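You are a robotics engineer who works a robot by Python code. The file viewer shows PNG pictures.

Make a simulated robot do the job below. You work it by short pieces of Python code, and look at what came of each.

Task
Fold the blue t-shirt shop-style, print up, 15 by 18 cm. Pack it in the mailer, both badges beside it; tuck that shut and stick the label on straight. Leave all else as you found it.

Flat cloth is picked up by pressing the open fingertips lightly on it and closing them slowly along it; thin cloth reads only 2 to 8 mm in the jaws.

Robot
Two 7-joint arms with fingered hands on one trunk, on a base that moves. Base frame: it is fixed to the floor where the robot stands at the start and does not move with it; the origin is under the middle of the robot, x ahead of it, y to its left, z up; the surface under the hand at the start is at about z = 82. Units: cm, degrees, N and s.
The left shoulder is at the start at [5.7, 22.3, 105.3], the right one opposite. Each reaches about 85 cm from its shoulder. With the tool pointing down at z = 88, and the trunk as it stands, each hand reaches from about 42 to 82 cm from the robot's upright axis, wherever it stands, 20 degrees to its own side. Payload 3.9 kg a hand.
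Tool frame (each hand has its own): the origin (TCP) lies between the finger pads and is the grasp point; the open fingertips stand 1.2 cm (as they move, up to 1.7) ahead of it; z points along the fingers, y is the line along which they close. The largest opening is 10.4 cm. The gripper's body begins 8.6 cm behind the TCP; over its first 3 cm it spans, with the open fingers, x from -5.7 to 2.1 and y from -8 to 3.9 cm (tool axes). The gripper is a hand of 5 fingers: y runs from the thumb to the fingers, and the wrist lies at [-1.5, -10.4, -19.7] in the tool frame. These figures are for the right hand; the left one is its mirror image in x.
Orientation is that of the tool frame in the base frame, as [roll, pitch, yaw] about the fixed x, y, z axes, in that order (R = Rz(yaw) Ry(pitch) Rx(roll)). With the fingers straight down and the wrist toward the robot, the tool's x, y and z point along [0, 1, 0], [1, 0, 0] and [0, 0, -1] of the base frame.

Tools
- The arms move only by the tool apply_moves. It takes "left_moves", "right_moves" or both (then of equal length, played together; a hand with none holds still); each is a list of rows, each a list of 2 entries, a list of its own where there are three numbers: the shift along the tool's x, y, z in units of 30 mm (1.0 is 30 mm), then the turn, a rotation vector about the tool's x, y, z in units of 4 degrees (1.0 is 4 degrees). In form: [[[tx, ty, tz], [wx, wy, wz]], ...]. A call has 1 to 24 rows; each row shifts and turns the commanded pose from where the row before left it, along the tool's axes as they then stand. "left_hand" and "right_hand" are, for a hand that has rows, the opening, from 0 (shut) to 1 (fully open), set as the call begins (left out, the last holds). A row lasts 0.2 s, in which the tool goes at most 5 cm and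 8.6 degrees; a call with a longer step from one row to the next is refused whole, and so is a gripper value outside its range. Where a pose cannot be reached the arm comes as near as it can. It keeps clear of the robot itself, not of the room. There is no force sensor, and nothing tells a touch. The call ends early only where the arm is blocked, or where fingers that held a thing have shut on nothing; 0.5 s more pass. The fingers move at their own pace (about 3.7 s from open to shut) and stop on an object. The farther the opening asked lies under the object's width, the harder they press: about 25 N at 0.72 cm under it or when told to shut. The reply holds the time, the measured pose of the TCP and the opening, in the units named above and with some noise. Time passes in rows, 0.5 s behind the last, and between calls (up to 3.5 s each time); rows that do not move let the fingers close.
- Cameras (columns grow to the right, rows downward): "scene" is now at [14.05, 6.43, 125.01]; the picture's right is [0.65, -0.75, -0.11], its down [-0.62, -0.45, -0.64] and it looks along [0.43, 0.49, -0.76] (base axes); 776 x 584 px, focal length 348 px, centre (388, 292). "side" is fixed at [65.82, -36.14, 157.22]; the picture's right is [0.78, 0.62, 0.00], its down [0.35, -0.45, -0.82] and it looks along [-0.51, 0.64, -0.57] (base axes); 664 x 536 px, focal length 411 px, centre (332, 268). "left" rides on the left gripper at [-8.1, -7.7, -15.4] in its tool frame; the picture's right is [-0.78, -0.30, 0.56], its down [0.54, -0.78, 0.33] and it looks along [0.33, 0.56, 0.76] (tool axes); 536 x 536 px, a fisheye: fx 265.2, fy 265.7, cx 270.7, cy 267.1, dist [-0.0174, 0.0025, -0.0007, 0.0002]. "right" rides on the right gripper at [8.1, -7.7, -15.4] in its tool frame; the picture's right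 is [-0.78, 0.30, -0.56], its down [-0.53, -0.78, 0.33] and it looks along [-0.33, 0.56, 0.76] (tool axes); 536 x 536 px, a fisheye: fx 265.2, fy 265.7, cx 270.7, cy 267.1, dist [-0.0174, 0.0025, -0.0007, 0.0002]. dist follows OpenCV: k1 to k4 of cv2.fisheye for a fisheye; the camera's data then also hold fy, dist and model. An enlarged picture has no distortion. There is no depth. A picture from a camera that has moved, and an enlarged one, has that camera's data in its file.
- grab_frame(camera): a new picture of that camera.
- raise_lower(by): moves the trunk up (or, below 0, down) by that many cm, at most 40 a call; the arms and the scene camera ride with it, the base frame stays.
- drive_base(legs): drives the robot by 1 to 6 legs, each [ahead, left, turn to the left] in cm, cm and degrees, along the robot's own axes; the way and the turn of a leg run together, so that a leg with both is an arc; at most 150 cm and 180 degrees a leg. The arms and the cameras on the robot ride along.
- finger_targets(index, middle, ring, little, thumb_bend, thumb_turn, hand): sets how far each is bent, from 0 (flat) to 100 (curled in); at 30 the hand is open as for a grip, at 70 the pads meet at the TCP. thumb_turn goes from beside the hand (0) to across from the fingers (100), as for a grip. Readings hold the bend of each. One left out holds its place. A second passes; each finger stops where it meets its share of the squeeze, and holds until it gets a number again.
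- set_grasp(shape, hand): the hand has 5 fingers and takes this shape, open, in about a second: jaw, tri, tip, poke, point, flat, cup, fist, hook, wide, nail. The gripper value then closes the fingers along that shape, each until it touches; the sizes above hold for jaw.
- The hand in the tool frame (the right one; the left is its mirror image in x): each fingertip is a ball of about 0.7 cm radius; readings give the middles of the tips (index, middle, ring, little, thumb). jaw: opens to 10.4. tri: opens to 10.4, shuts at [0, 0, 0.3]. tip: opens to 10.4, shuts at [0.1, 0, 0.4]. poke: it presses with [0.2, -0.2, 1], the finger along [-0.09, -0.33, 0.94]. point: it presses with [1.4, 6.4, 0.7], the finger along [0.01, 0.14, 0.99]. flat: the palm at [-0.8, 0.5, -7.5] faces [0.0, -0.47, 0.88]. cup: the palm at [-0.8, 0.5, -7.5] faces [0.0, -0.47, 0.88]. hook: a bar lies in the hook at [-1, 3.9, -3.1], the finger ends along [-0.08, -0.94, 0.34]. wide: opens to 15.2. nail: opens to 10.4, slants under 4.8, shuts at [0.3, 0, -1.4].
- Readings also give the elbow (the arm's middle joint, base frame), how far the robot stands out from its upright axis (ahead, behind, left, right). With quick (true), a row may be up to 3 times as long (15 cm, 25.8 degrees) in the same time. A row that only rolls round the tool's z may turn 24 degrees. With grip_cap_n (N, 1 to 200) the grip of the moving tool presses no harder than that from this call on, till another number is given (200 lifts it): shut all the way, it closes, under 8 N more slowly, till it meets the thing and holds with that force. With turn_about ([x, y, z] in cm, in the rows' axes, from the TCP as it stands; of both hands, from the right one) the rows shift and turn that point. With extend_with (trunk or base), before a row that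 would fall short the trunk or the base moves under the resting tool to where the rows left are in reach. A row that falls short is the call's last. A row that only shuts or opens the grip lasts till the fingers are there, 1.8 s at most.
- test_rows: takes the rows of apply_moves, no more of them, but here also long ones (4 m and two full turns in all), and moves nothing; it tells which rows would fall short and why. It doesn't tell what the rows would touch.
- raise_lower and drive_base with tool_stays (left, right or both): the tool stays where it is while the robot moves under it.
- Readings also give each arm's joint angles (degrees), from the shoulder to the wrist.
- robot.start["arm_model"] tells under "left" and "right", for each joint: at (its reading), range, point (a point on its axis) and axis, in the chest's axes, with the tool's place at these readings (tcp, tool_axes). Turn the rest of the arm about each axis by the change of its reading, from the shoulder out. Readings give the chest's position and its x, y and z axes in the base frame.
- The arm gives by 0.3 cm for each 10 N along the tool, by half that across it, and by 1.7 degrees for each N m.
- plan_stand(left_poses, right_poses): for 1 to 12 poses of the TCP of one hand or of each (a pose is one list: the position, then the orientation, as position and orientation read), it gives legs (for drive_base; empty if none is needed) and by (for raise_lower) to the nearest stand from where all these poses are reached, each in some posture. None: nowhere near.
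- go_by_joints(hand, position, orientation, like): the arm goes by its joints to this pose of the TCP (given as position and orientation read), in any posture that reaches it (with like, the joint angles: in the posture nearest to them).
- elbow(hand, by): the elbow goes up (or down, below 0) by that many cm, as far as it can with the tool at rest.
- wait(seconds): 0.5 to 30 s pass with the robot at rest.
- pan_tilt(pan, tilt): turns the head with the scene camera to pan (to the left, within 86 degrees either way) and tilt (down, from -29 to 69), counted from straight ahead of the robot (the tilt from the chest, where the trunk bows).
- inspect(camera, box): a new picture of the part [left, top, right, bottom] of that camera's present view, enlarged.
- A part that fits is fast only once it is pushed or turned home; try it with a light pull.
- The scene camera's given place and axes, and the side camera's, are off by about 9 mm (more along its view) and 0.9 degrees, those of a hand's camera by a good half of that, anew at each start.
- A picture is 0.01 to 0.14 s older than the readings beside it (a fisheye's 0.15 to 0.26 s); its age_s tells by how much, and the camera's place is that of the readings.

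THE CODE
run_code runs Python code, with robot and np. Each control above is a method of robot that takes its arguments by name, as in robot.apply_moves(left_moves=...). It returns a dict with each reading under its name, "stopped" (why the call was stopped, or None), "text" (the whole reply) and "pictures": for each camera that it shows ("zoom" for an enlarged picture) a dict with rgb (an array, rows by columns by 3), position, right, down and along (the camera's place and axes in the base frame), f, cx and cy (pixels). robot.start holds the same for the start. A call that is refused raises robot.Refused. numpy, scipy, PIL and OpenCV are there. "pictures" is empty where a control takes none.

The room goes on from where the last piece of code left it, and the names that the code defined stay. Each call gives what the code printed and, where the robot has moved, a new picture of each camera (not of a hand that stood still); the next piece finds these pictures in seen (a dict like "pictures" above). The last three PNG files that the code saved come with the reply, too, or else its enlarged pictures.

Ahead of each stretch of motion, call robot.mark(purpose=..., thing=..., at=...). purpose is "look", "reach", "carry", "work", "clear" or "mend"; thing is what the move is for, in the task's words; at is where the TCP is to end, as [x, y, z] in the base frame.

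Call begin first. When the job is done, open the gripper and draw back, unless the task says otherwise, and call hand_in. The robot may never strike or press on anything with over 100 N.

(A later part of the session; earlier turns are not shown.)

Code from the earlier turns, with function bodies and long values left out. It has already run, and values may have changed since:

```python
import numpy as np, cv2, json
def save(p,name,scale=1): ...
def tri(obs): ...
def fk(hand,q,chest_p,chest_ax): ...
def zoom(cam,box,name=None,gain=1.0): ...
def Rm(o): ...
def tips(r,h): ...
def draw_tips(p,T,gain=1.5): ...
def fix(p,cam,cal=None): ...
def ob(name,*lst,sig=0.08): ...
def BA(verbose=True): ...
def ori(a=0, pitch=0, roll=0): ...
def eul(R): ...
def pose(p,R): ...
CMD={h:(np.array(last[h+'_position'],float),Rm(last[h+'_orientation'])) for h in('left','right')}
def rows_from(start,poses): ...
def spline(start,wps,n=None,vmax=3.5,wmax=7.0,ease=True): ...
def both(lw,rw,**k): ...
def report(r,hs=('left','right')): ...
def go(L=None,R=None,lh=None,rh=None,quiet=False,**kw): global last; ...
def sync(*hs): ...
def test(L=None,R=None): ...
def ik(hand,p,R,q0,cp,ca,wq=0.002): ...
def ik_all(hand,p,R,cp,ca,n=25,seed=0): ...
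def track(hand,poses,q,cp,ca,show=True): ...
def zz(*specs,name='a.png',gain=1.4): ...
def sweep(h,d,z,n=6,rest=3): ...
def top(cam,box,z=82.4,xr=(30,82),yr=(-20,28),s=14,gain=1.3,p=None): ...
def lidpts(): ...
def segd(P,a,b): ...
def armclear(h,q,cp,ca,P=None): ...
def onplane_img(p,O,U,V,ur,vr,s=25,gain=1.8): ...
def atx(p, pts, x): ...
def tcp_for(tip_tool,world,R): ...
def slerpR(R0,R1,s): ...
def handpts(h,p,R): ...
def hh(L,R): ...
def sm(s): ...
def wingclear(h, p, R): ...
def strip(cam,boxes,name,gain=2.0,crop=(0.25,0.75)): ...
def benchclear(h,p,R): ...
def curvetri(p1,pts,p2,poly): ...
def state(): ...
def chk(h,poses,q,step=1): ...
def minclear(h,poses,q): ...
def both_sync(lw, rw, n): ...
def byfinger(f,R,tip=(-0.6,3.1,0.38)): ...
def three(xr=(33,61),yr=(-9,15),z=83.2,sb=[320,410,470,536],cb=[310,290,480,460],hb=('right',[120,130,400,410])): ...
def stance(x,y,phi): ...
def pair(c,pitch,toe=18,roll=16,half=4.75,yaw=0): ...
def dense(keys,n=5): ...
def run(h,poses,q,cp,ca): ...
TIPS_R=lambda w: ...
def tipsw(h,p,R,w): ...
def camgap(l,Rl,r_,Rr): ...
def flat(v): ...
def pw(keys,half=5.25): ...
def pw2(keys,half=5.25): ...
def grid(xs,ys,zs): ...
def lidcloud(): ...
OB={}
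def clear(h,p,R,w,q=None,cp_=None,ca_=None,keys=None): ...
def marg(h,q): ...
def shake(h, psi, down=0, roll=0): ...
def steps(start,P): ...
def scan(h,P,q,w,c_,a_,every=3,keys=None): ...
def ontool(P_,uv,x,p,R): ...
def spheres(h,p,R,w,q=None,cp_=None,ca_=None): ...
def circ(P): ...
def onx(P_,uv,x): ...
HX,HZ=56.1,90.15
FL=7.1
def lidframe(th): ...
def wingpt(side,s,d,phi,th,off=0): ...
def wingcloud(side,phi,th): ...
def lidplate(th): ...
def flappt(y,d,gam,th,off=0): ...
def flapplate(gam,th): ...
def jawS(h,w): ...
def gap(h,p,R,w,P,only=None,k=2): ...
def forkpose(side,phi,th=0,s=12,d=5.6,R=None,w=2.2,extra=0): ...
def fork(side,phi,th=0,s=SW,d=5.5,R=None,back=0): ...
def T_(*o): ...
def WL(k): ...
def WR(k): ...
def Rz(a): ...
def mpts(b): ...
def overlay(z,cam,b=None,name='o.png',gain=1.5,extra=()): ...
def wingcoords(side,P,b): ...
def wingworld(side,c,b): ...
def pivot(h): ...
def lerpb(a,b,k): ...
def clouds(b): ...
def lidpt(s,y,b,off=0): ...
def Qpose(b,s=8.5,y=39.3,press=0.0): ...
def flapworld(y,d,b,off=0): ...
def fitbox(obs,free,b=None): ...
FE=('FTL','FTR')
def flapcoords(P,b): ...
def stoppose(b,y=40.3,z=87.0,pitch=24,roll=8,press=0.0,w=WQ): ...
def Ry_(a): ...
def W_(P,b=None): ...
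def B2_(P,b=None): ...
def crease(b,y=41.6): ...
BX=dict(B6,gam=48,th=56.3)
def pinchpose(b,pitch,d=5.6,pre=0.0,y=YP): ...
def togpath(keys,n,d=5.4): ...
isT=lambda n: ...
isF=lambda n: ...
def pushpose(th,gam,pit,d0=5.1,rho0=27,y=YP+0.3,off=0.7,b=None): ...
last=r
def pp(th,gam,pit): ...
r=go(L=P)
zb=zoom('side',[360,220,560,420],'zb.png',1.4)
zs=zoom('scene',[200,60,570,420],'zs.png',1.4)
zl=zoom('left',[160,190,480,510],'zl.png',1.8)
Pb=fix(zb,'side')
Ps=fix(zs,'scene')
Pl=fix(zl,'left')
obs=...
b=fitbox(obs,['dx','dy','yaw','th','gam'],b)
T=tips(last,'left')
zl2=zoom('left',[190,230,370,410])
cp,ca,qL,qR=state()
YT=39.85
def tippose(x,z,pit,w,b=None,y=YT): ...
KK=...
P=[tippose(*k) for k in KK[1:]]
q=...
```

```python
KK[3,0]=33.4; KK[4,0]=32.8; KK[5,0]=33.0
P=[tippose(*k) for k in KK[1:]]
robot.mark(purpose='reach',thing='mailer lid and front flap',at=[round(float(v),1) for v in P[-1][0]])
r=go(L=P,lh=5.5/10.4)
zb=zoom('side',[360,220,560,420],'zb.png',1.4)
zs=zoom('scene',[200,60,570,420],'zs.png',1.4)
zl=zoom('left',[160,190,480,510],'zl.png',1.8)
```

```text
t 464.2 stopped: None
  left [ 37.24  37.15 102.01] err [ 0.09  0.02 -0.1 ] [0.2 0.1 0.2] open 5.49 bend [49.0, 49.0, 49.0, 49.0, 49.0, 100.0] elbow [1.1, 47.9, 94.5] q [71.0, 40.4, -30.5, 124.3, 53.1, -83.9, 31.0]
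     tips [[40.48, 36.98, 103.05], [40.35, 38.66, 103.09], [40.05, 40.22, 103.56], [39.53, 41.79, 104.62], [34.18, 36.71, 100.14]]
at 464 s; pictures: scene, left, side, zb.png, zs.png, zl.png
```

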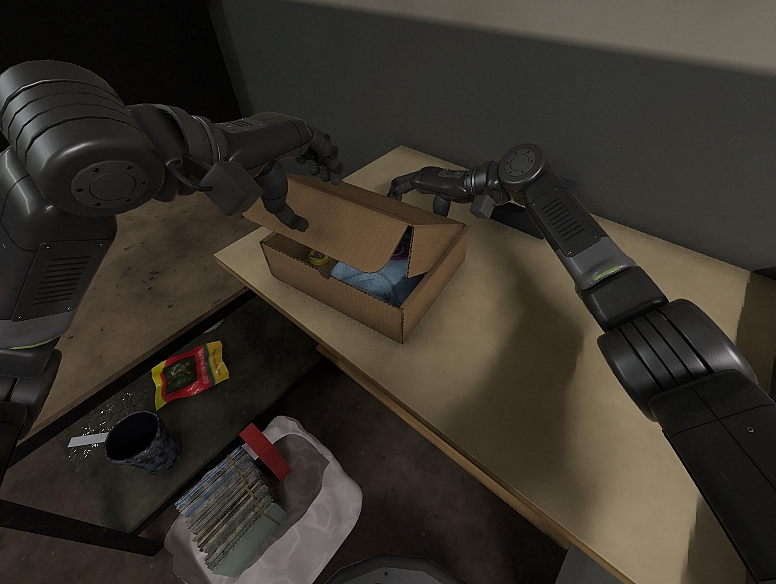

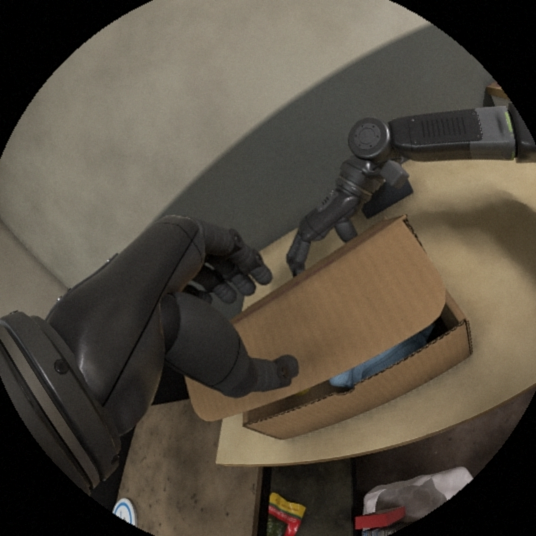

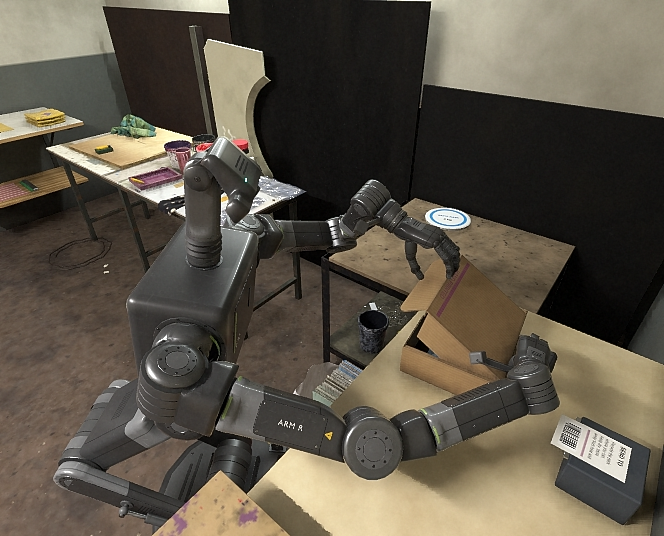

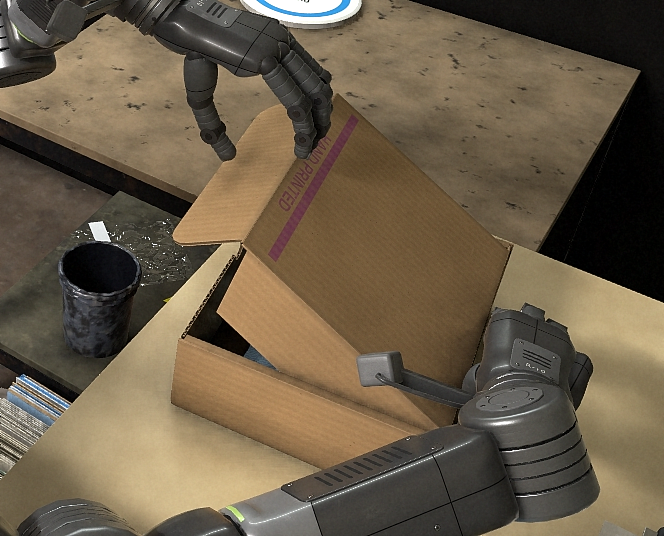

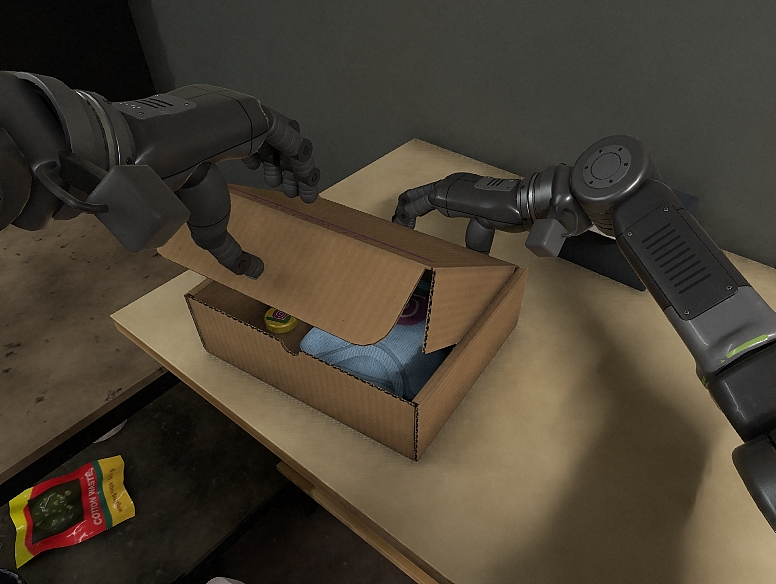

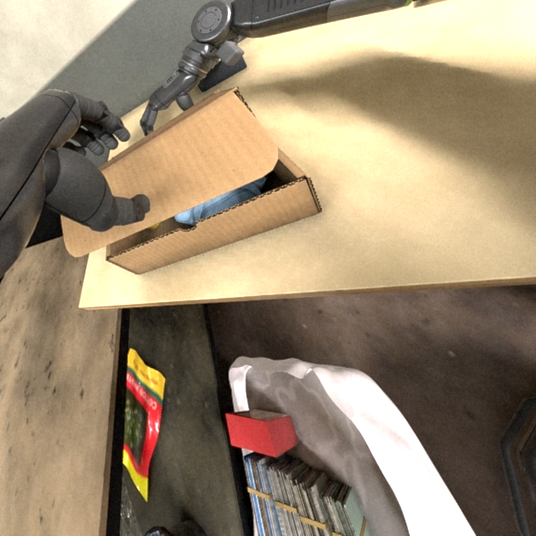

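```python
Pb=fix(zb,'side'); Ps=fix(zs,'scene'); Pl=fix(zl,'left')
obs=[(Pb,'FRb',(171,403)),(Pb,'FRt',(179,339)),(Pb,'BLt',(511,242)),(Pb,'LCR',(242,242)),(Pb,'LCL',(336,93)),(Pb,'WRt',(218,313)),
     (Ps,'FRb',(416,461)),(Ps,'FRt',(415,403)),(Ps,'BRt',(526,267)),(Ps,'LCR',(429,266)),(Ps,'WRt',(423,353)),(Ps,'FLt',(186,294)),(Ps,'FLb',(208,352)),
     (Ps,FE,(330,332)),(Ps,FE,(180,265)),(Pb,FE,(190,208)),(Pb,FE,(245,124)),(Pl,FE,(140,229)),(Pl,FE,(240,186)),(Pl,'LCR',(236,88)),(Pl,'FRt',(307,177)),(Pl,'FRb',(321,211)),(Pl,'FLb',(138,274))]
b=dict(BX); b['th']=58; b['gam']=52
b=fitbox(obs,['dx','dy','yaw','th','gam'],b)
overlay(zs,'scene',b,'o2.png',1.4); overlay(zl,'left',b,'o3.png',1.5)
T=tips(last,'left'); print([flapcoords(t,b).round(2) for t in T]); print(last['left_fingertips'])
print('tips box',B2_(T,b).round(2)); print(B2_(tips(last,'right'),b).round(2))
```

```text
{'dx': 1.37, 'dy': -1.14, 'yaw': 7.21, 'th': 58.63, 'pl': 91.0, 'pr': 90.77, 'gam': 54.84, 'tilt': 0.0}
[('FRb', 0.23), ('FRt', 0.28), ('BLt', 0.37), ('LCR', 0.27), ('LCL', 0.25), ('WRt', 0.46), ('FRb', 0.01), ('FRt', 0.27), ('BRt', 0.08), ('LCR', 0.25), ('WRt', 0.23), ('FLt', 0.22), ('FLb', 0.21), (('FTL', 'FTR'), 0.11), (('FTL', 'FTR'), 0.12), (('FTL', 'FTR'), 0.12), (('FTL', 'FTR'), 0.26), (('FTL', 'FTR'), 0.12), (('FTL', 'FTR'), 0.02), ('LCR', 0.16), ('FRt', 0.17), ('FRb', 0.28), ('FLb', 0.28)]
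[array([38.93, -1.42,  1.58]), array([40.61, -1.52,  1.58]), array([42.2 , -1.61,  2.06]), array([43.82, -1.74,  3.16]), array([39.46,  5.49,  1.41])]
[[-0.59, 3.33, 0.4], [1.09, 3.43, 0.41], [2.68, 3.54, -0.06], [4.31, 3.7, -1.14], [-0.04, -3.59, 0.4]]
tips box [[ 38.93  38.93 103.05]
 [ 39.02  40.61 103.09]
 [ 38.91  42.2  103.56]
 [ 38.59  43.82 104.62]
 [ 32.65  39.46 100.14]]
[[56.96 42.88 87.13]
 [58.61 43.05 87.11]
 [60.34 42.98 87.15]
 [61.88 42.37 88.32]
 [57.2  34.92 83.17]]
at 464 s; pictures: o2.png, o3.png
```

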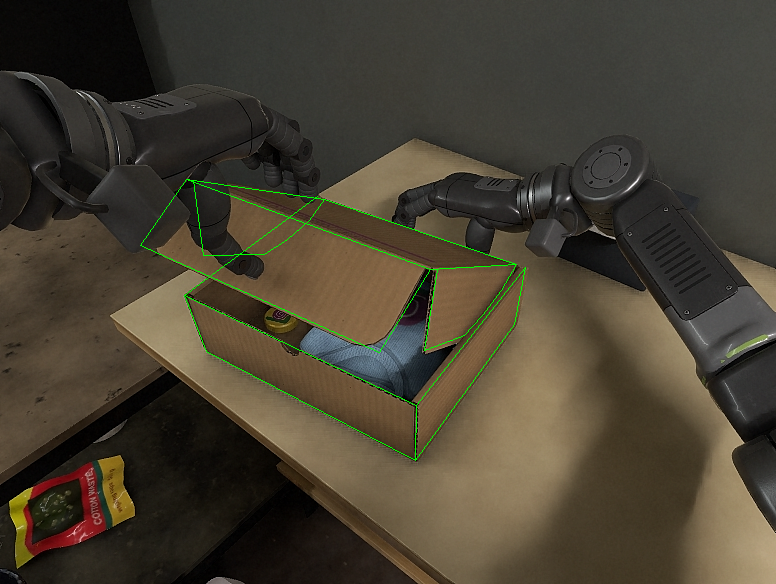

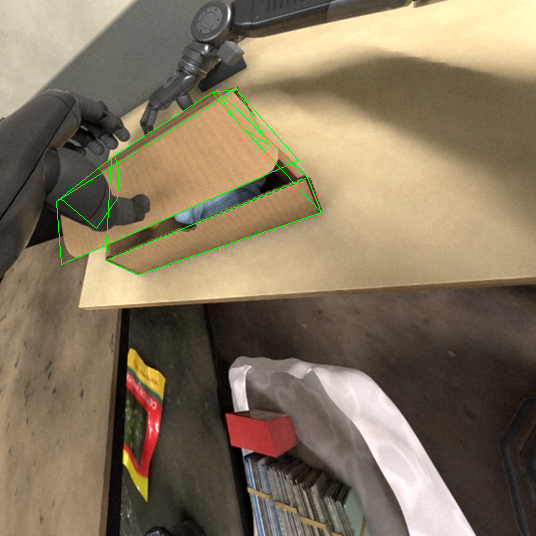

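```python
BX.update(b); BX.update(dx=1.48,dy=-1.3,yaw=7.25)
cp,ca,qL,qR=state()
TH_=np.array([-0.04,-3.59,0.4]); FI_=np.array([0.0,3.38,0.4]); LS=6.97
def spanpose(th,gam,d,hover=0.0,offT=0.85,y=YT):
    bb=dict(BX,th=th,gam=gam); t=flappt(y,d,gam,th,offT); u,n=lidframe(th); tn=(t-[HX,y,HZ])@n
    ang=np.degrees(np.arcsin((tn+0.8+hover)/LS)); pit=ang-(90-th); R=ori(bb['yaw'],pit,0)
    p=W_(t,bb)-R@TH_; s=(B2_(p+R@FI_,bb)-[HX,y,HZ])@u
    return p,R,bb,pit,s
def presspose(th,s,pit,gam=None,press=0.0,y=YT):
    bb=dict(BX,th=th); R=ori(bb['yaw'],pit,0)
    if gam: bb['gam']=gam
    return lidpt(s,y,bb,0.8-press)-R@FI_,R,bb,pit,s
S1=[(58.6,55,5.1,1.25),(58.6,62,5.0,0.9),(58.7,70,4.9,0.6),(58.9,78,4.75,0.4),(59.2,86,4.6,0.3),(59.6,94,4.45,0.25),(60.2,101,4.35,0.15),(61.5,106,4.25,0.05),(63.2,108,4.2,0.0),(65,108.5,4.2,0.0)]
S2=[(67,108.5,4.2),(69,108,4.2),(71,107,4.2),(73,105.5,4.2),(74.8,104,4.2)]
q=qL; A=[spanpose(*k) for k in S1+S2]
sF=A[-1][4]
A+=[presspose(th,sF+0.1*i,pit,gam=g) for i,(th,pit,g) in enumerate([(77,26,99),(79.5,21,96),(82,16,94),(85,12,92),(88,10,91),(90,9,90)])]
for p,R,bb,pit,s in A:
    o=ik('left',p,R,q,cp,ca); q=o[0]; C=clouds(bb); e=B2_(flapworld(40,FL,bb),bb)
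    print(round(bb['th'],1),bb['gam'],'pit',round(pit,1),'s',round(s,1),p.round(1),'edge',e[[0,2]].round(1),'m',marg('left',q),round(o[1],1),gap('left',p,R,5.6,C['box'],isT,1),gap('left',p,R,5.6,C['flap'],isT,2),gap('left',p,R,5.4,C['lid'],isF,2))
print(CMD['left'][0]); print(robot.test_rows(left_moves=rows_from(CMD['left'],[(a[0],a[1]) for a in A]))['text'][:300])
```

```text
58.6 55 pit 24.0 s 20.6 [ 37.9  37.4 101.6] edge [31.8 98.2] m 22 0.0 [('th00', 8.9)] [('th00', 0.1), ('th01', 0.7)] [('ix00', 1.2), ('mi00', 1.2)]
58.6 62 pit 23.7 s 20.0 [ 38.2  37.5 101. ] edge [32.1 97.4] m 22 0.0 [('th00', 8.4)] [('th00', 0.1), ('th01', 0.7)] [('ix00', 0.9), ('mi00', 0.9)]
58.7 70 pit 23.8 s 19.4 [ 38.6  37.5 100.4] edge [32.7 96.6] m 22 0.0 [('th00', 7.7)] [('th00', 0.1), ('th01', 0.7)] [('ix00', 0.6), ('mi00', 0.6)]
58.9 78 pit 23.3 s 18.7 [39.  37.6 99.8] edge [33.4 95.8] m 23 0.0 [('th00', 7.1)] [('th00', 0.0), ('th01', 0.7)] [('ix00', 0.4), ('mi00', 0.4)]
59.2 86 pit 23.1 s 18.0 [39.5 37.6 99.3] edge [34.1 95. ] m 24 0.0 [('th00', 6.6)] [('th00', 0.0), ('th01', 0.6)] [('ix00', 0.3), ('mi00', 0.3)]
59.6 94 pit 22.4 s 17.2 [40.  37.7 98.9] edge [34.9 94.4] m 25 0.0 [('th00', 6.2)] [('th00', 0.0), ('th01', 0.6)] [('ix00', 0.2), ('mi00', 0.2)]
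60.2 101 pit 20.8 s 16.5 [40.5 37.8 98.3] edge [35.7 93.8] m 27 0.0 [('th00', 5.8)] [('th00', -0.0), ('th01', 0.5)] [('ix00', 0.1), ('mi00', 0.1)]
61.5 106 pit 19.4 s 15.9 [40.8 37.8 97.7] edge [36.2 93.2] m 28 0.0 [('th00', 5.3)] [('th00', -0.1), ('th01', 0.4)] [('ix00', 0.0), ('mi00', 0.0)]
63.2 108 pit 19.7 s 15.6 [40.7 37.8 97.1] edge [36.4 92.6] m 27 0.0 [('th00', 4.7)] [('th00', -0.1), ('th01', 0.4)] [('ix00', -0.0), ('mi00', -0.0)]
65 108.5 pit 21.5 s 15.6 [40.6 37.8 96.6] edge [36.4 91.9] m 26 0.0 [('th00', 4.0)] [('th00', -0.1), ('th01', 0.4)] [('ix00', -0.0), ('mi00', -0.0)]
67 108.5 pit 23.5 s 15.6 [40.4 37.7 96. ] edge [36.3 91.2] m 24 0.0 [('th00', 3.3)] [('th00', -0.1), ('th01', 0.4)] [('ix00', -0.0), ('mi00', -0.0)]
69 108 pit 25.5 s 15.6 [40.1 37.7 95.4] edge [36.2 90.5] m 22 0.0 [('th00', 2.6)] [('th00', -0.1), ('th01', 0.4)] [('ix00', -0.0), ('mi00', -0.0)]
71 107 pit 27.6 s 15.7 [39.9 37.7 94.8] edge [36.1 89.9] m 21 0.0 [('th00', 1.8)] [('th00', -0.1), ('th01', 0.4)] [('ix00', -0.0), ('mi00', -0.0)]
73 105.5 pit 29.7 s 15.8 [39.6 37.7 94.2] edge [35.9 89.2] m 19 0.0 [('th00', 1.1)] [('th00', -0.1), ('th01', 0.4)] [('ix00', -0.0), ('mi00', -0.0)]
74.8 104 pit 31.6 s 15.9 [39.4 37.6 93.7] edge [35.8 88.5] m 18 0.0 [('th00', 0.5)] [('th00', -0.1), ('th01', 0.4)] [('ix00', -0.0), ('mi00', -0.0)]
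77 99 pit 26 s 15.9 [39.1 37.5 93.4] edge [35.2 87.8] m 20 0.0 [('th00', 0.5)] [('th00', 0.1), ('th01', 0.6)] [('ix00', -0.0), ('mi00', -0.0)]
79.5 96 pit 21 s 16.0 [38.7 37.5 93. ] edge [35.  86.9] m 21 0.0 [('th00', 0.6)] [('th00', 0.4), ('th01', 0.9)] [('ix00', -0.0), ('mi00', -0.0)]
82 94 pit 16 s 16.1 [38.4 37.5 92.6] edge [34.9 86. ] m 24 0.0 [('th00', 0.8)] [('th00', 0.8), ('th01', 1.2)] [('ix00', -0.0), ('mi00', -0.0)]
85 92 pit 12 s 16.2 [38.2 37.4 92.1] edge [34.9 84.9] m 25 0.0 [('th00', 0.9)] [('th00', 1.1), ('th01', 1.4)] [('ix00', -0.0), ('mi00', 0.0)]
88 91 pit 10 s 16.3 [38.  37.4 91.3] edge [35.1 83.8] m 26 0.0 [('th00', 0.9)] [('th00', 1.3), ('th01', 1.6)] [('ix00', -0.0), ('mi00', 0.0)]
90 90 pit 9 s 16.4 [37.8 37.4 90.8] edge [35.2 83.1] m 26 0.0 [('th00', 1.0)] [('th00', 1.4), ('th01', 1.7)] [('ix00', -0.0), ('mi00', -0.0)]
[ 37.14871526  37.12914806 102.11294248]
every row is in reach
left fingertips at the last pose, as now bent (base frame): [[41.4, 37.3, 90.8], [41.2, 39.0, 90.8], [41.0, 40.5, 91.3], [40.8, 42.1, 92.5], [34.5, 37.0, 89.8]]
at 464 s; pictures: scene, side
```

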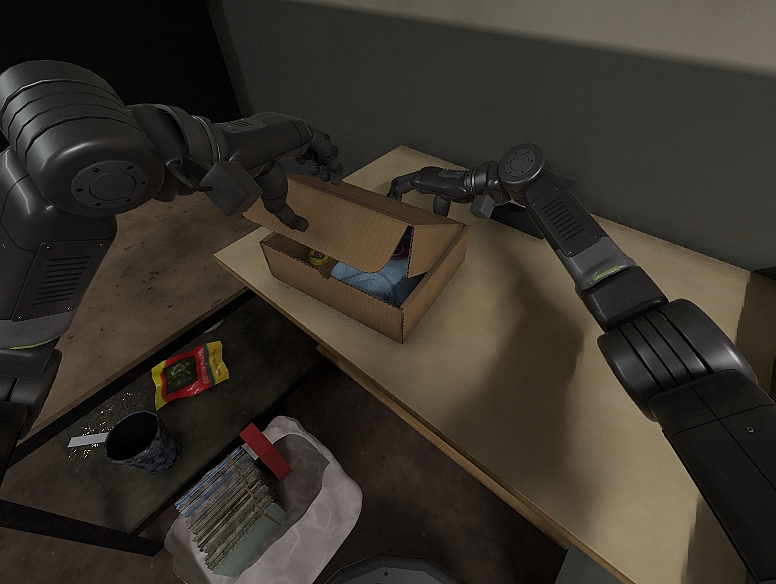

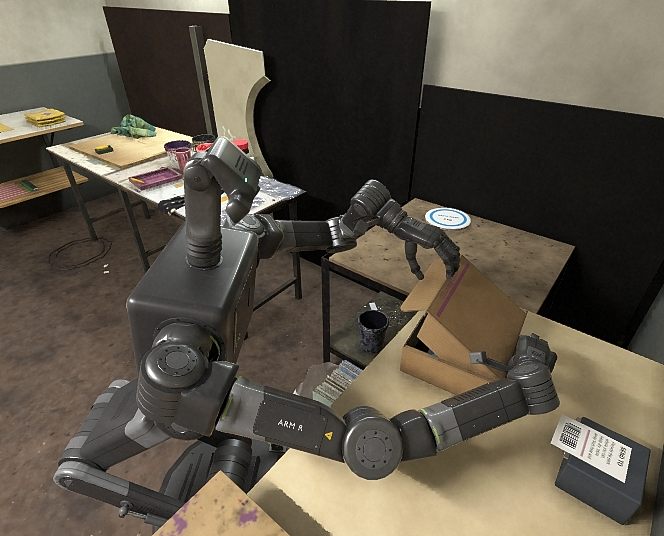

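```python
P=[(a[0],a[1]) for a in A[:11]]
robot.mark(purpose='work',thing='mailer lid and front flap',at=[round(float(v),1) for v in P[-1][0]])
r=go(L=P)
zb=zoom('side',[360,220,560,420],'zb.png',1.4)
zs=zoom('scene',[200,60,570,420],'zs.png',1.4)
zl=zoom('left',[160,190,480,510],'zl.png',1.5)
report(r,['right'])
```

```text
t 466.9 stopped: None
  left [40.38 37.79 96.  ] err [0.02 0.04 0.01] [0.1 0.1 0.1] open 5.4 bend [50.0, 50.0, 53.0, 53.0, 49.0, 100.0] elbow [1.0, 46.7, 91.4] q [64.5, 38.6, -34.8, 120.1, 46.3, -76.5, 28.2]
     tips [[43.63, 37.58, 96.97], [43.53, 39.29, 96.99], [42.73, 40.79, 97.18], [42.13, 42.39, 98.32], [37.11, 37.37, 94.27]]
t 466.9 stopped: None
  right [58.85 39.17 85.55] err [ 0.06 -0.07 -0.  ] [0.1 0.1 0.2] open 7.38 bend [41.0, 41.0, 41.0, 41.0, 42.0, 99.0] elbow [46.0, -2.6, 95.3] q [79.4, 5.9, -42.7, 39.5, 92.0, -56.8, -50.4]
     tips [[57.91, 43.16, 87.15], [59.52, 43.53, 87.12], [61.26, 43.67, 87.16], [62.86, 43.26, 88.34], [59.13, 35.28, 83.19]]
at 467 s; pictures: scene, left, side, zb.png, zs.png, zl.png
```

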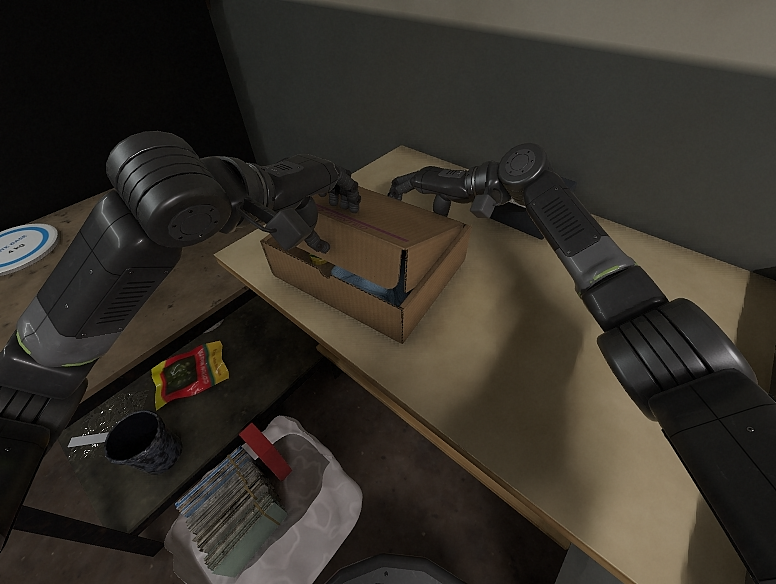

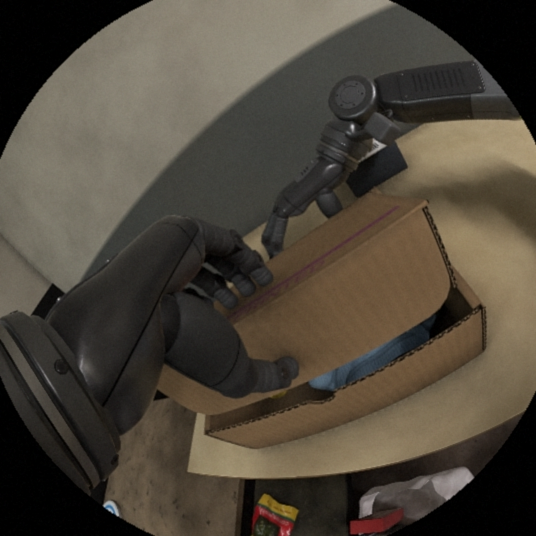

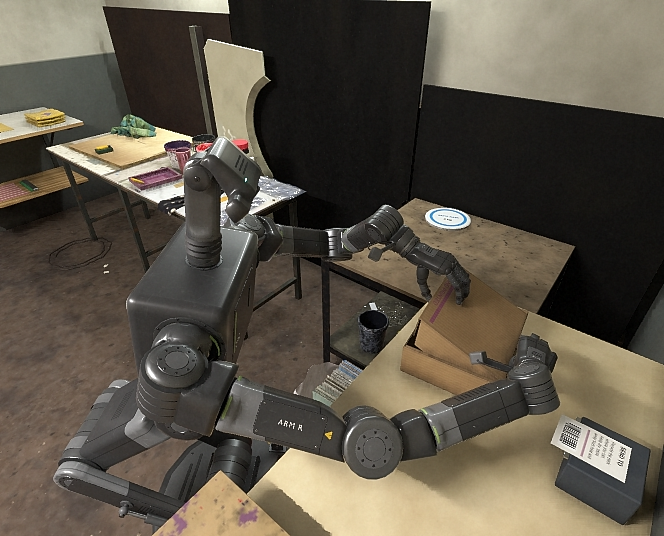

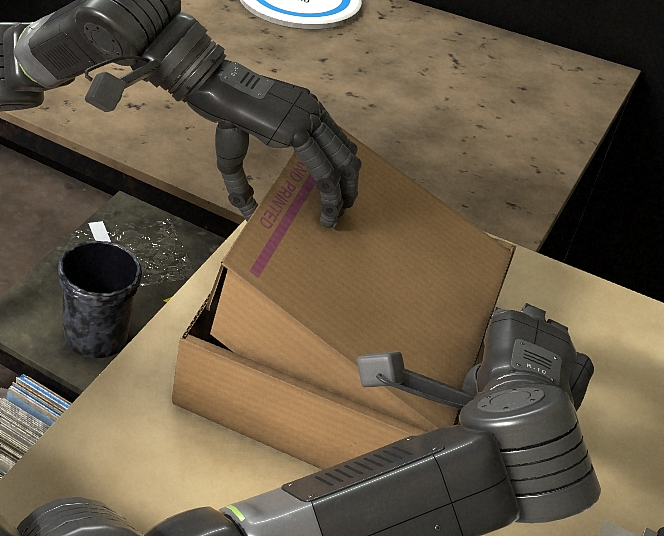

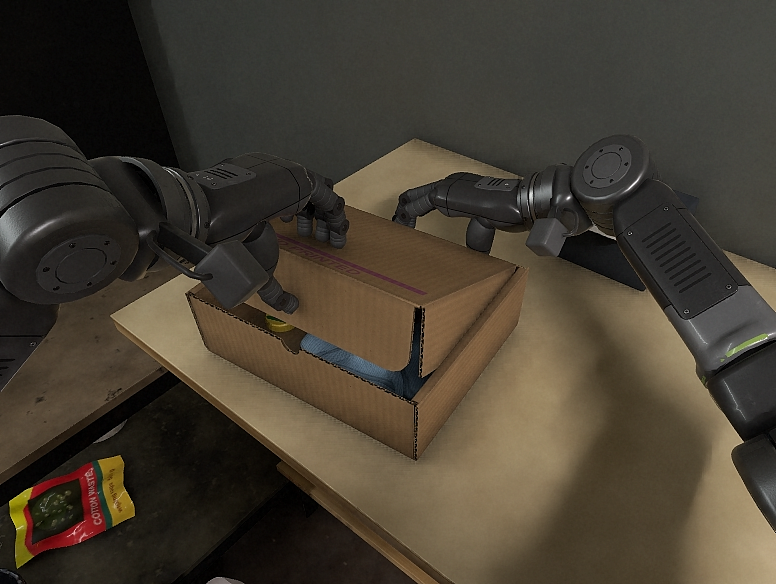

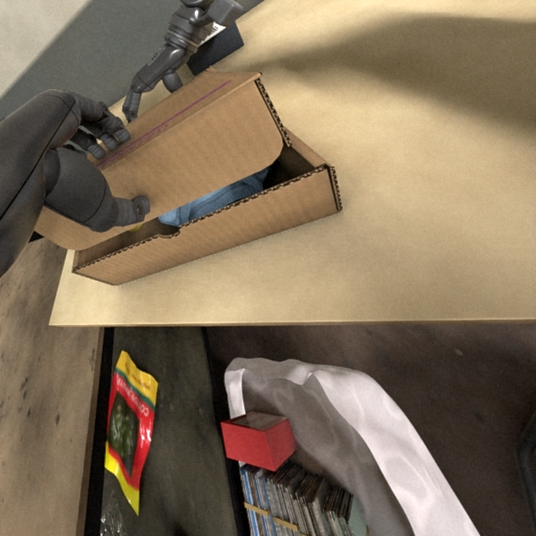

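```python
Pb=fix(zb,'side'); Ps=fix(zs,'scene'); Pl=fix(zl,'left')
obs=[(Pb,'FRb',(172,404)),(Pb,'FRt',(180,340)),(Pb,'BLt',(515,245)),(Pb,'LCR',(222,263)),(Pb,'WRt',(210,335)),
     (Ps,'FRb',(416,461)),(Ps,'FRt',(415,403)),(Ps,'BRt',(527,267)),(Ps,'LCR',(416,305)),(Ps,'WRt',(421,378)),(Ps,'FLt',(186,293)),(Ps,'FLb',(208,351)),
     (Ps,FE,(380,366)),(Ps,FE,(310,333)),(Pl,FE,(120,231)),(Pl,FE,(240,179)),(Pl,'LCR',(257,77)),(Pl,'FRt',(332,166)),(Pl,'FRb',(341,209)),(Pl,'FLb',(117,285))]
b=dict(BX); b['th']=67; b['gam']=106
b=fitbox(obs,['dx','dy','yaw','th','gam'],b)
overlay(zs,'scene',b,'o2.png',1.4); overlay(zl,'left',b,'o3.png',1.5)
T=tips(last,'left'); print([flapcoords(t,b).round(2) for t in T])
print('edge',B2_(flapworld(40,FL,b),b))
```

```text
{'dx': 1.47, 'dy': -1.27, 'yaw': 6.65, 'th': 66.62, 'pl': 91.0, 'pr': 90.77, 'gam': 105.4, 'tilt': 0.0}
[('FRb', 0.12), ('FRt', 0.23), ('BLt', 0.16), ('LCR', 0.12), ('WRt', 0.49), ('FRb', 0.05), ('FRt', 0.32), ('BRt', 0.13), ('LCR', 0.42), ('WRt', 0.26), ('FLt', 0.12), ('FLb', 0.02), (('FTL', 'FTR'), 0.03), (('FTL', 'FTR'), 0.01), (('FTL', 'FTR'), 0.12), (('FTL', 'FTR'), 0.05), ('LCR', 0.13), ('FRt', 0.17), ('FRb', 0.58), ('FLb', 0.27)]
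[array([39.24,  0.75, -5.29]), array([40.95,  0.72, -5.38]), array([42.54,  0.62, -4.74]), array([44.19, -0.46, -4.18]), array([39.79,  4.32,  0.77])]
edge [35.93036574 40.         91.41207068]
at 467 s; pictures: o2.png, o3.png
```

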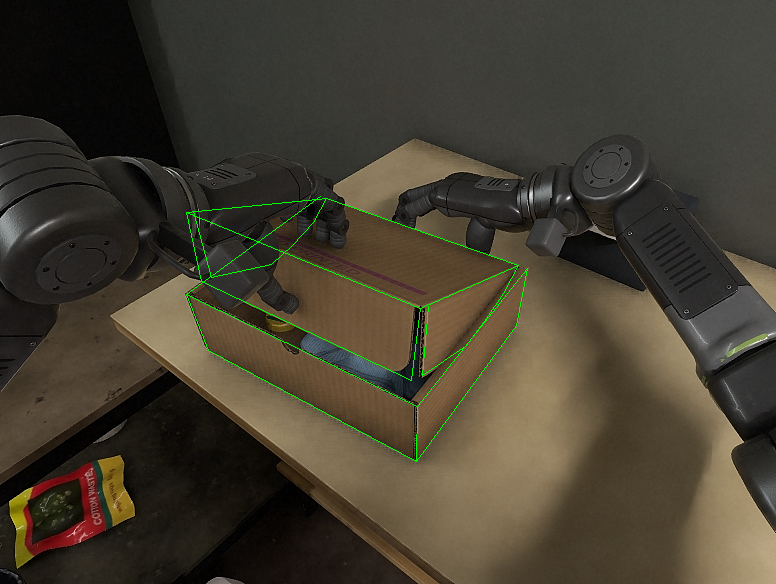

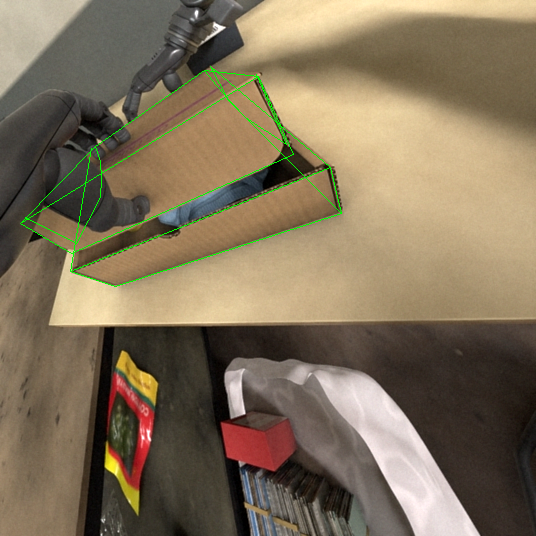

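```python
ex=Rz(7)@np.array([1,0,0])
P=[(a[0]+ex*e,a[1]) for a,e in zip(A[11:15],(0.2,0.25,0.2,0.1))]
robot.mark(purpose='work',thing='mailer lid and front flap',at=[round(float(v),1) for v in P[-1][0]])
r=go(L=P[:2]+[((P[1][0]+P[2][0])/2,slerpR(P[1][1],P[2][1],0.5))])
e=np.array(r['left_position'])-CMD['left'][0]
if e[2]<0.25 and not r['stopped']:
    r=go(L=P[2:]+[(a[0],a[1]) for a in A[15:18]])
zb=zoom('side',[360,220,560,420],'zb.png',1.4)
zs=zoom('scene',[200,60,570,420],'zs.png',1.4)
zl=zoom('left',[160,190,480,510],'zl.png',1.5)
report(r,['right'])
```

```text
t 468.0 stopped: None
  left [39.98 37.69 94.46] err [ 0.01 -0.01 -0.05] [ 0.3  0.  -0.1] open 5.52 bend [50.0, 50.0, 53.0, 53.0, 49.0, 100.0] elbow [-1.6, 46.1, 89.3] q [57.5, 40.8, -33.4, 123.8, 41.0, -69.1, 29.0]
     tips [[43.13, 37.46, 95.72], [42.85, 39.12, 95.72], [42.22, 40.71, 95.86], [41.52, 42.25, 97.0], [36.67, 37.34, 92.31]]
t 469.5 stopped: None
  left [38.51 37.48 92.6 ] err [ 0.08  0.02 -0.04] [ 0.2 -0.4  0.2] open 5.55 bend [49.0, 47.0, 49.0, 49.0, 50.0, 100.0] elbow [0.2, 46.7, 91.1] q [63.2, 39.8, -36.4, 120.6, 48.5, -80.5, 28.4]
     tips [[42.12, 37.37, 93.21], [42.02, 39.11, 93.35], [41.5, 40.51, 93.53], [41.11, 42.17, 94.81], [35.24, 37.02, 91.33]]
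t 469.5 stopped: None
  right [58.81 39.18 85.53] err [ 0.02 -0.06 -0.02] [0.1 0.  0.3] open 7.29 bend [41.0, 41.0, 41.0, 41.0, 43.0, 99.0] elbow [46.0, -2.7, 95.2] q [79.3, 6.0, -42.8, 39.9, 91.9, -56.6, -50.2]
     tips [[57.84, 43.23, 87.24], [59.47, 43.54, 87.11], [61.21, 43.68, 87.15], [62.81, 43.27, 88.32], [59.12, 35.32, 83.28]]
at 469 s; pictures: scene, left, side, zb.png, zs.png, zl.png
```

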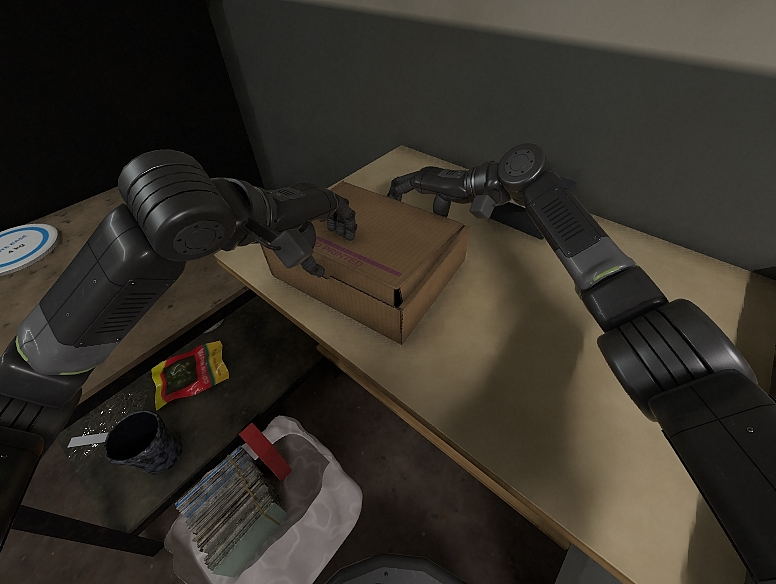

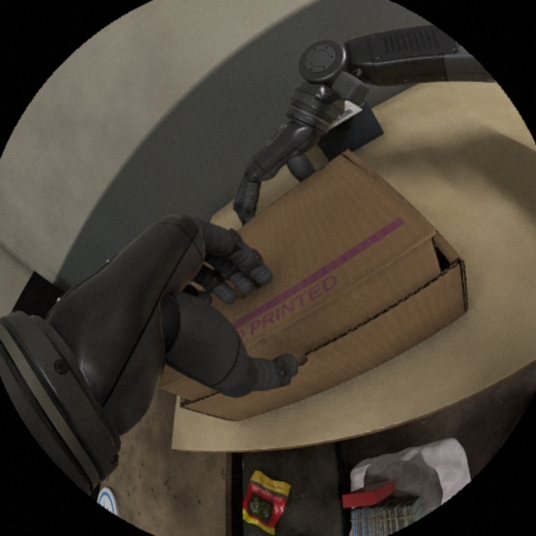

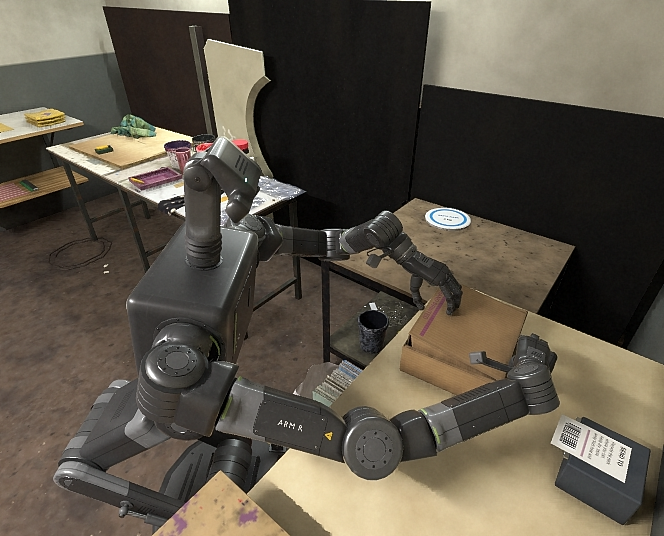

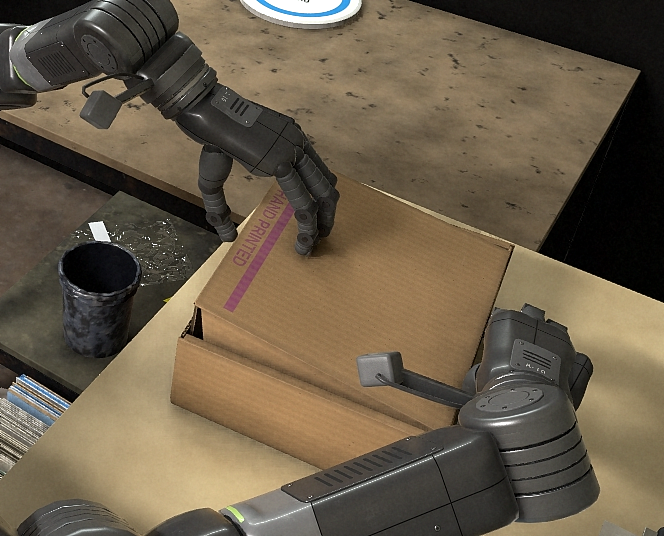

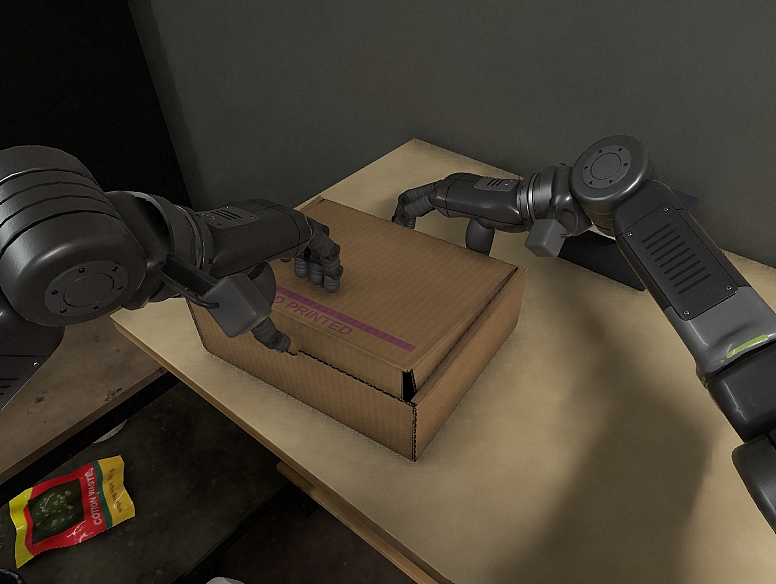

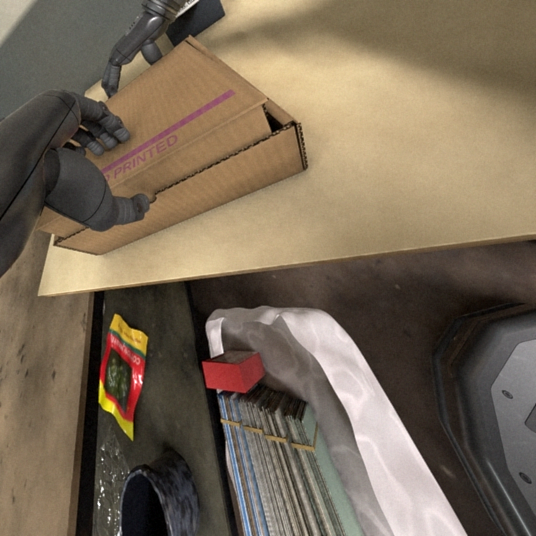

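```python
P=[(a[0],a[1]) for a in A[18:]]
pe,Re,_,_,_=presspose(90,A[-1][4],9,press=0.1); P[-1]=((P[-2][0]+2*pe)/3,P[-1][1]); P.append((pe,Re))
robot.mark(purpose='work',thing='mailer lid',at=[round(float(v),1) for v in P[-1][0]])
r=go(L=P)
zb=zoom('side',[380,270,560,420],'zb.png',1.4)
zs=zoom('scene',[200,120,570,420],'zs.png',1.4)
zl=zoom('left',[200,130,480,410],'zl.png',1.5)
report(r,['right'])
```

```text
t 470.8 stopped: None
  left [37.89 37.42 90.74] err [0.06 0.04 0.02] [ 0.1 -0.2  0. ] open 5.43 bend [49.0, 49.0, 49.0, 49.0, 50.0, 100.0] elbow [1.2, 46.7, 91.5] q [65.1, 38.7, -38.6, 117.5, 51.7, -85.3, 27.6]
     tips [[41.55, 37.3, 90.9], [41.16, 38.97, 90.84], [40.97, 40.46, 91.24], [40.75, 42.14, 92.52], [34.48, 36.95, 89.89]]
t 470.8 stopped: None
  right [58.82 39.16 85.54] err [ 0.03 -0.08 -0.01] [ 0.1 -0.1  0.2] open 7.29 bend [41.0, 41.0, 41.0, 41.0, 43.0, 99.0] elbow [46.0, -2.7, 95.2] q [79.3, 6.0, -42.8, 39.8, 91.9, -56.6, -50.3]
     tips [[57.85, 43.21, 87.25], [59.49, 43.52, 87.12], [61.22, 43.66, 87.16], [62.82, 43.25, 88.34], [59.13, 35.3, 83.29]]
at 471 s; pictures: scene, left, side, zb.png, zs.png, zl.png
```

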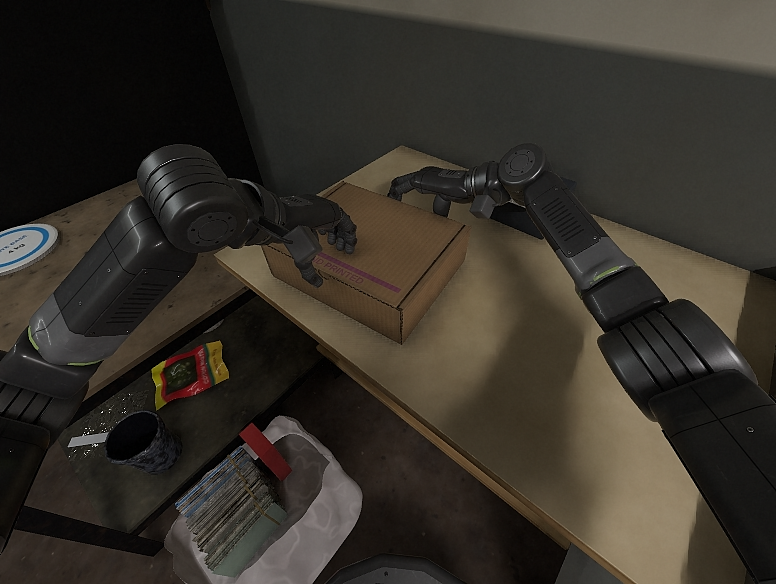

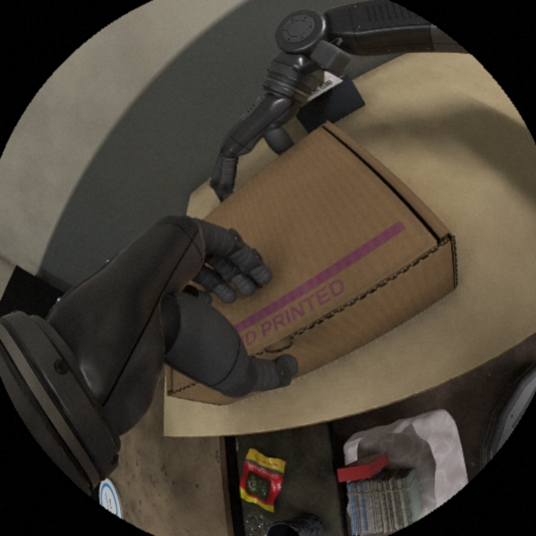

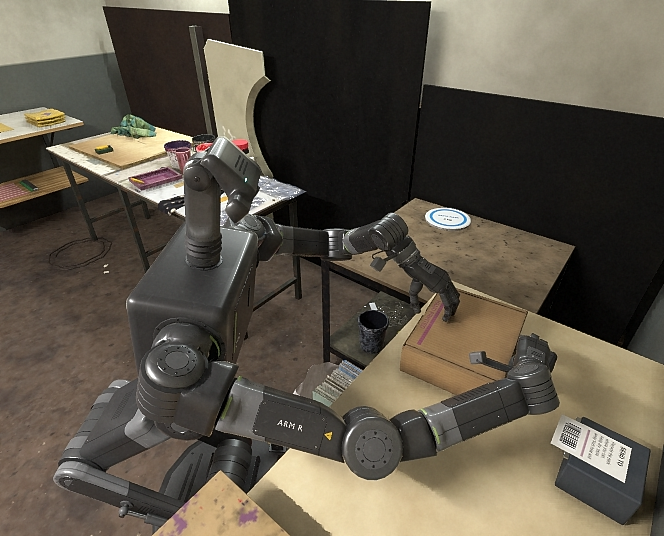

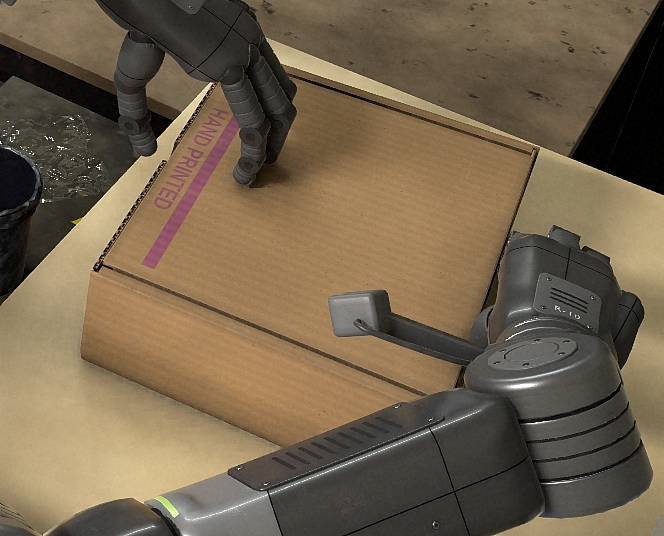

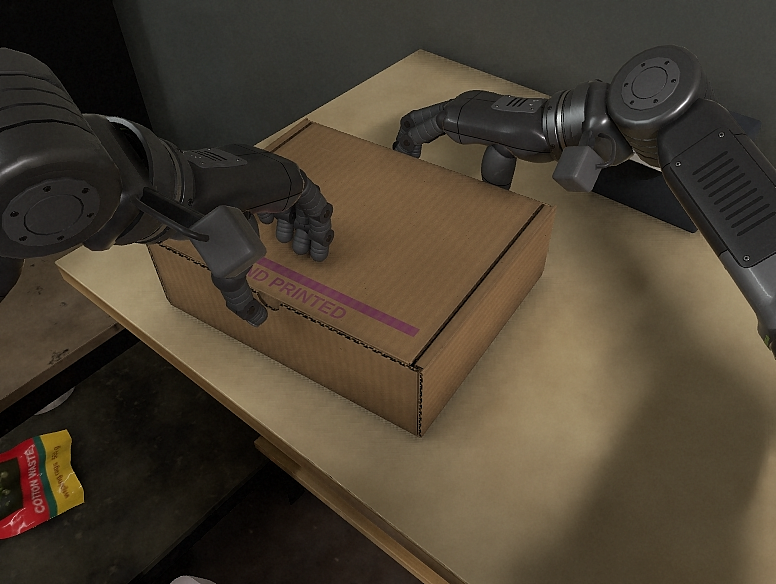

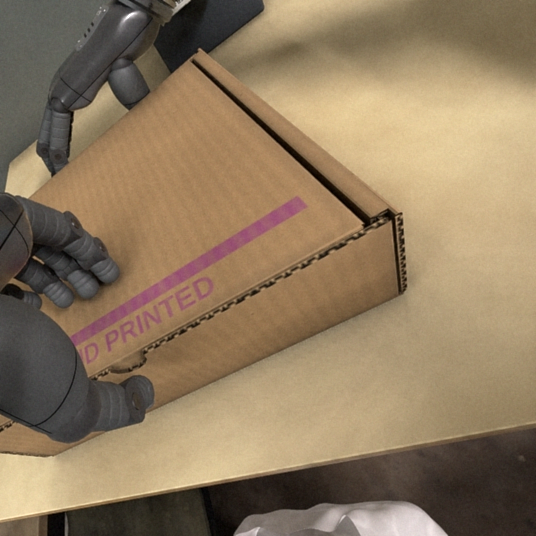

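```python
zd=zoom('side',[540,400,664,530],'zd.png',1.2)
pr_=robot.grab_frame(camera='right')['pictures']['right']; save(np.clip(pr_['rgb']*1.5,0,255).astype('uint8'),'pr.png')
print(OB['disp'].min(0),OB['disp'].max(0),len(OB['disp']))
```

```text
[70.  18.1 82.5] [85.4 30.  89.7] 2852
at 471 s; pictures: zd.png, pr.png
```

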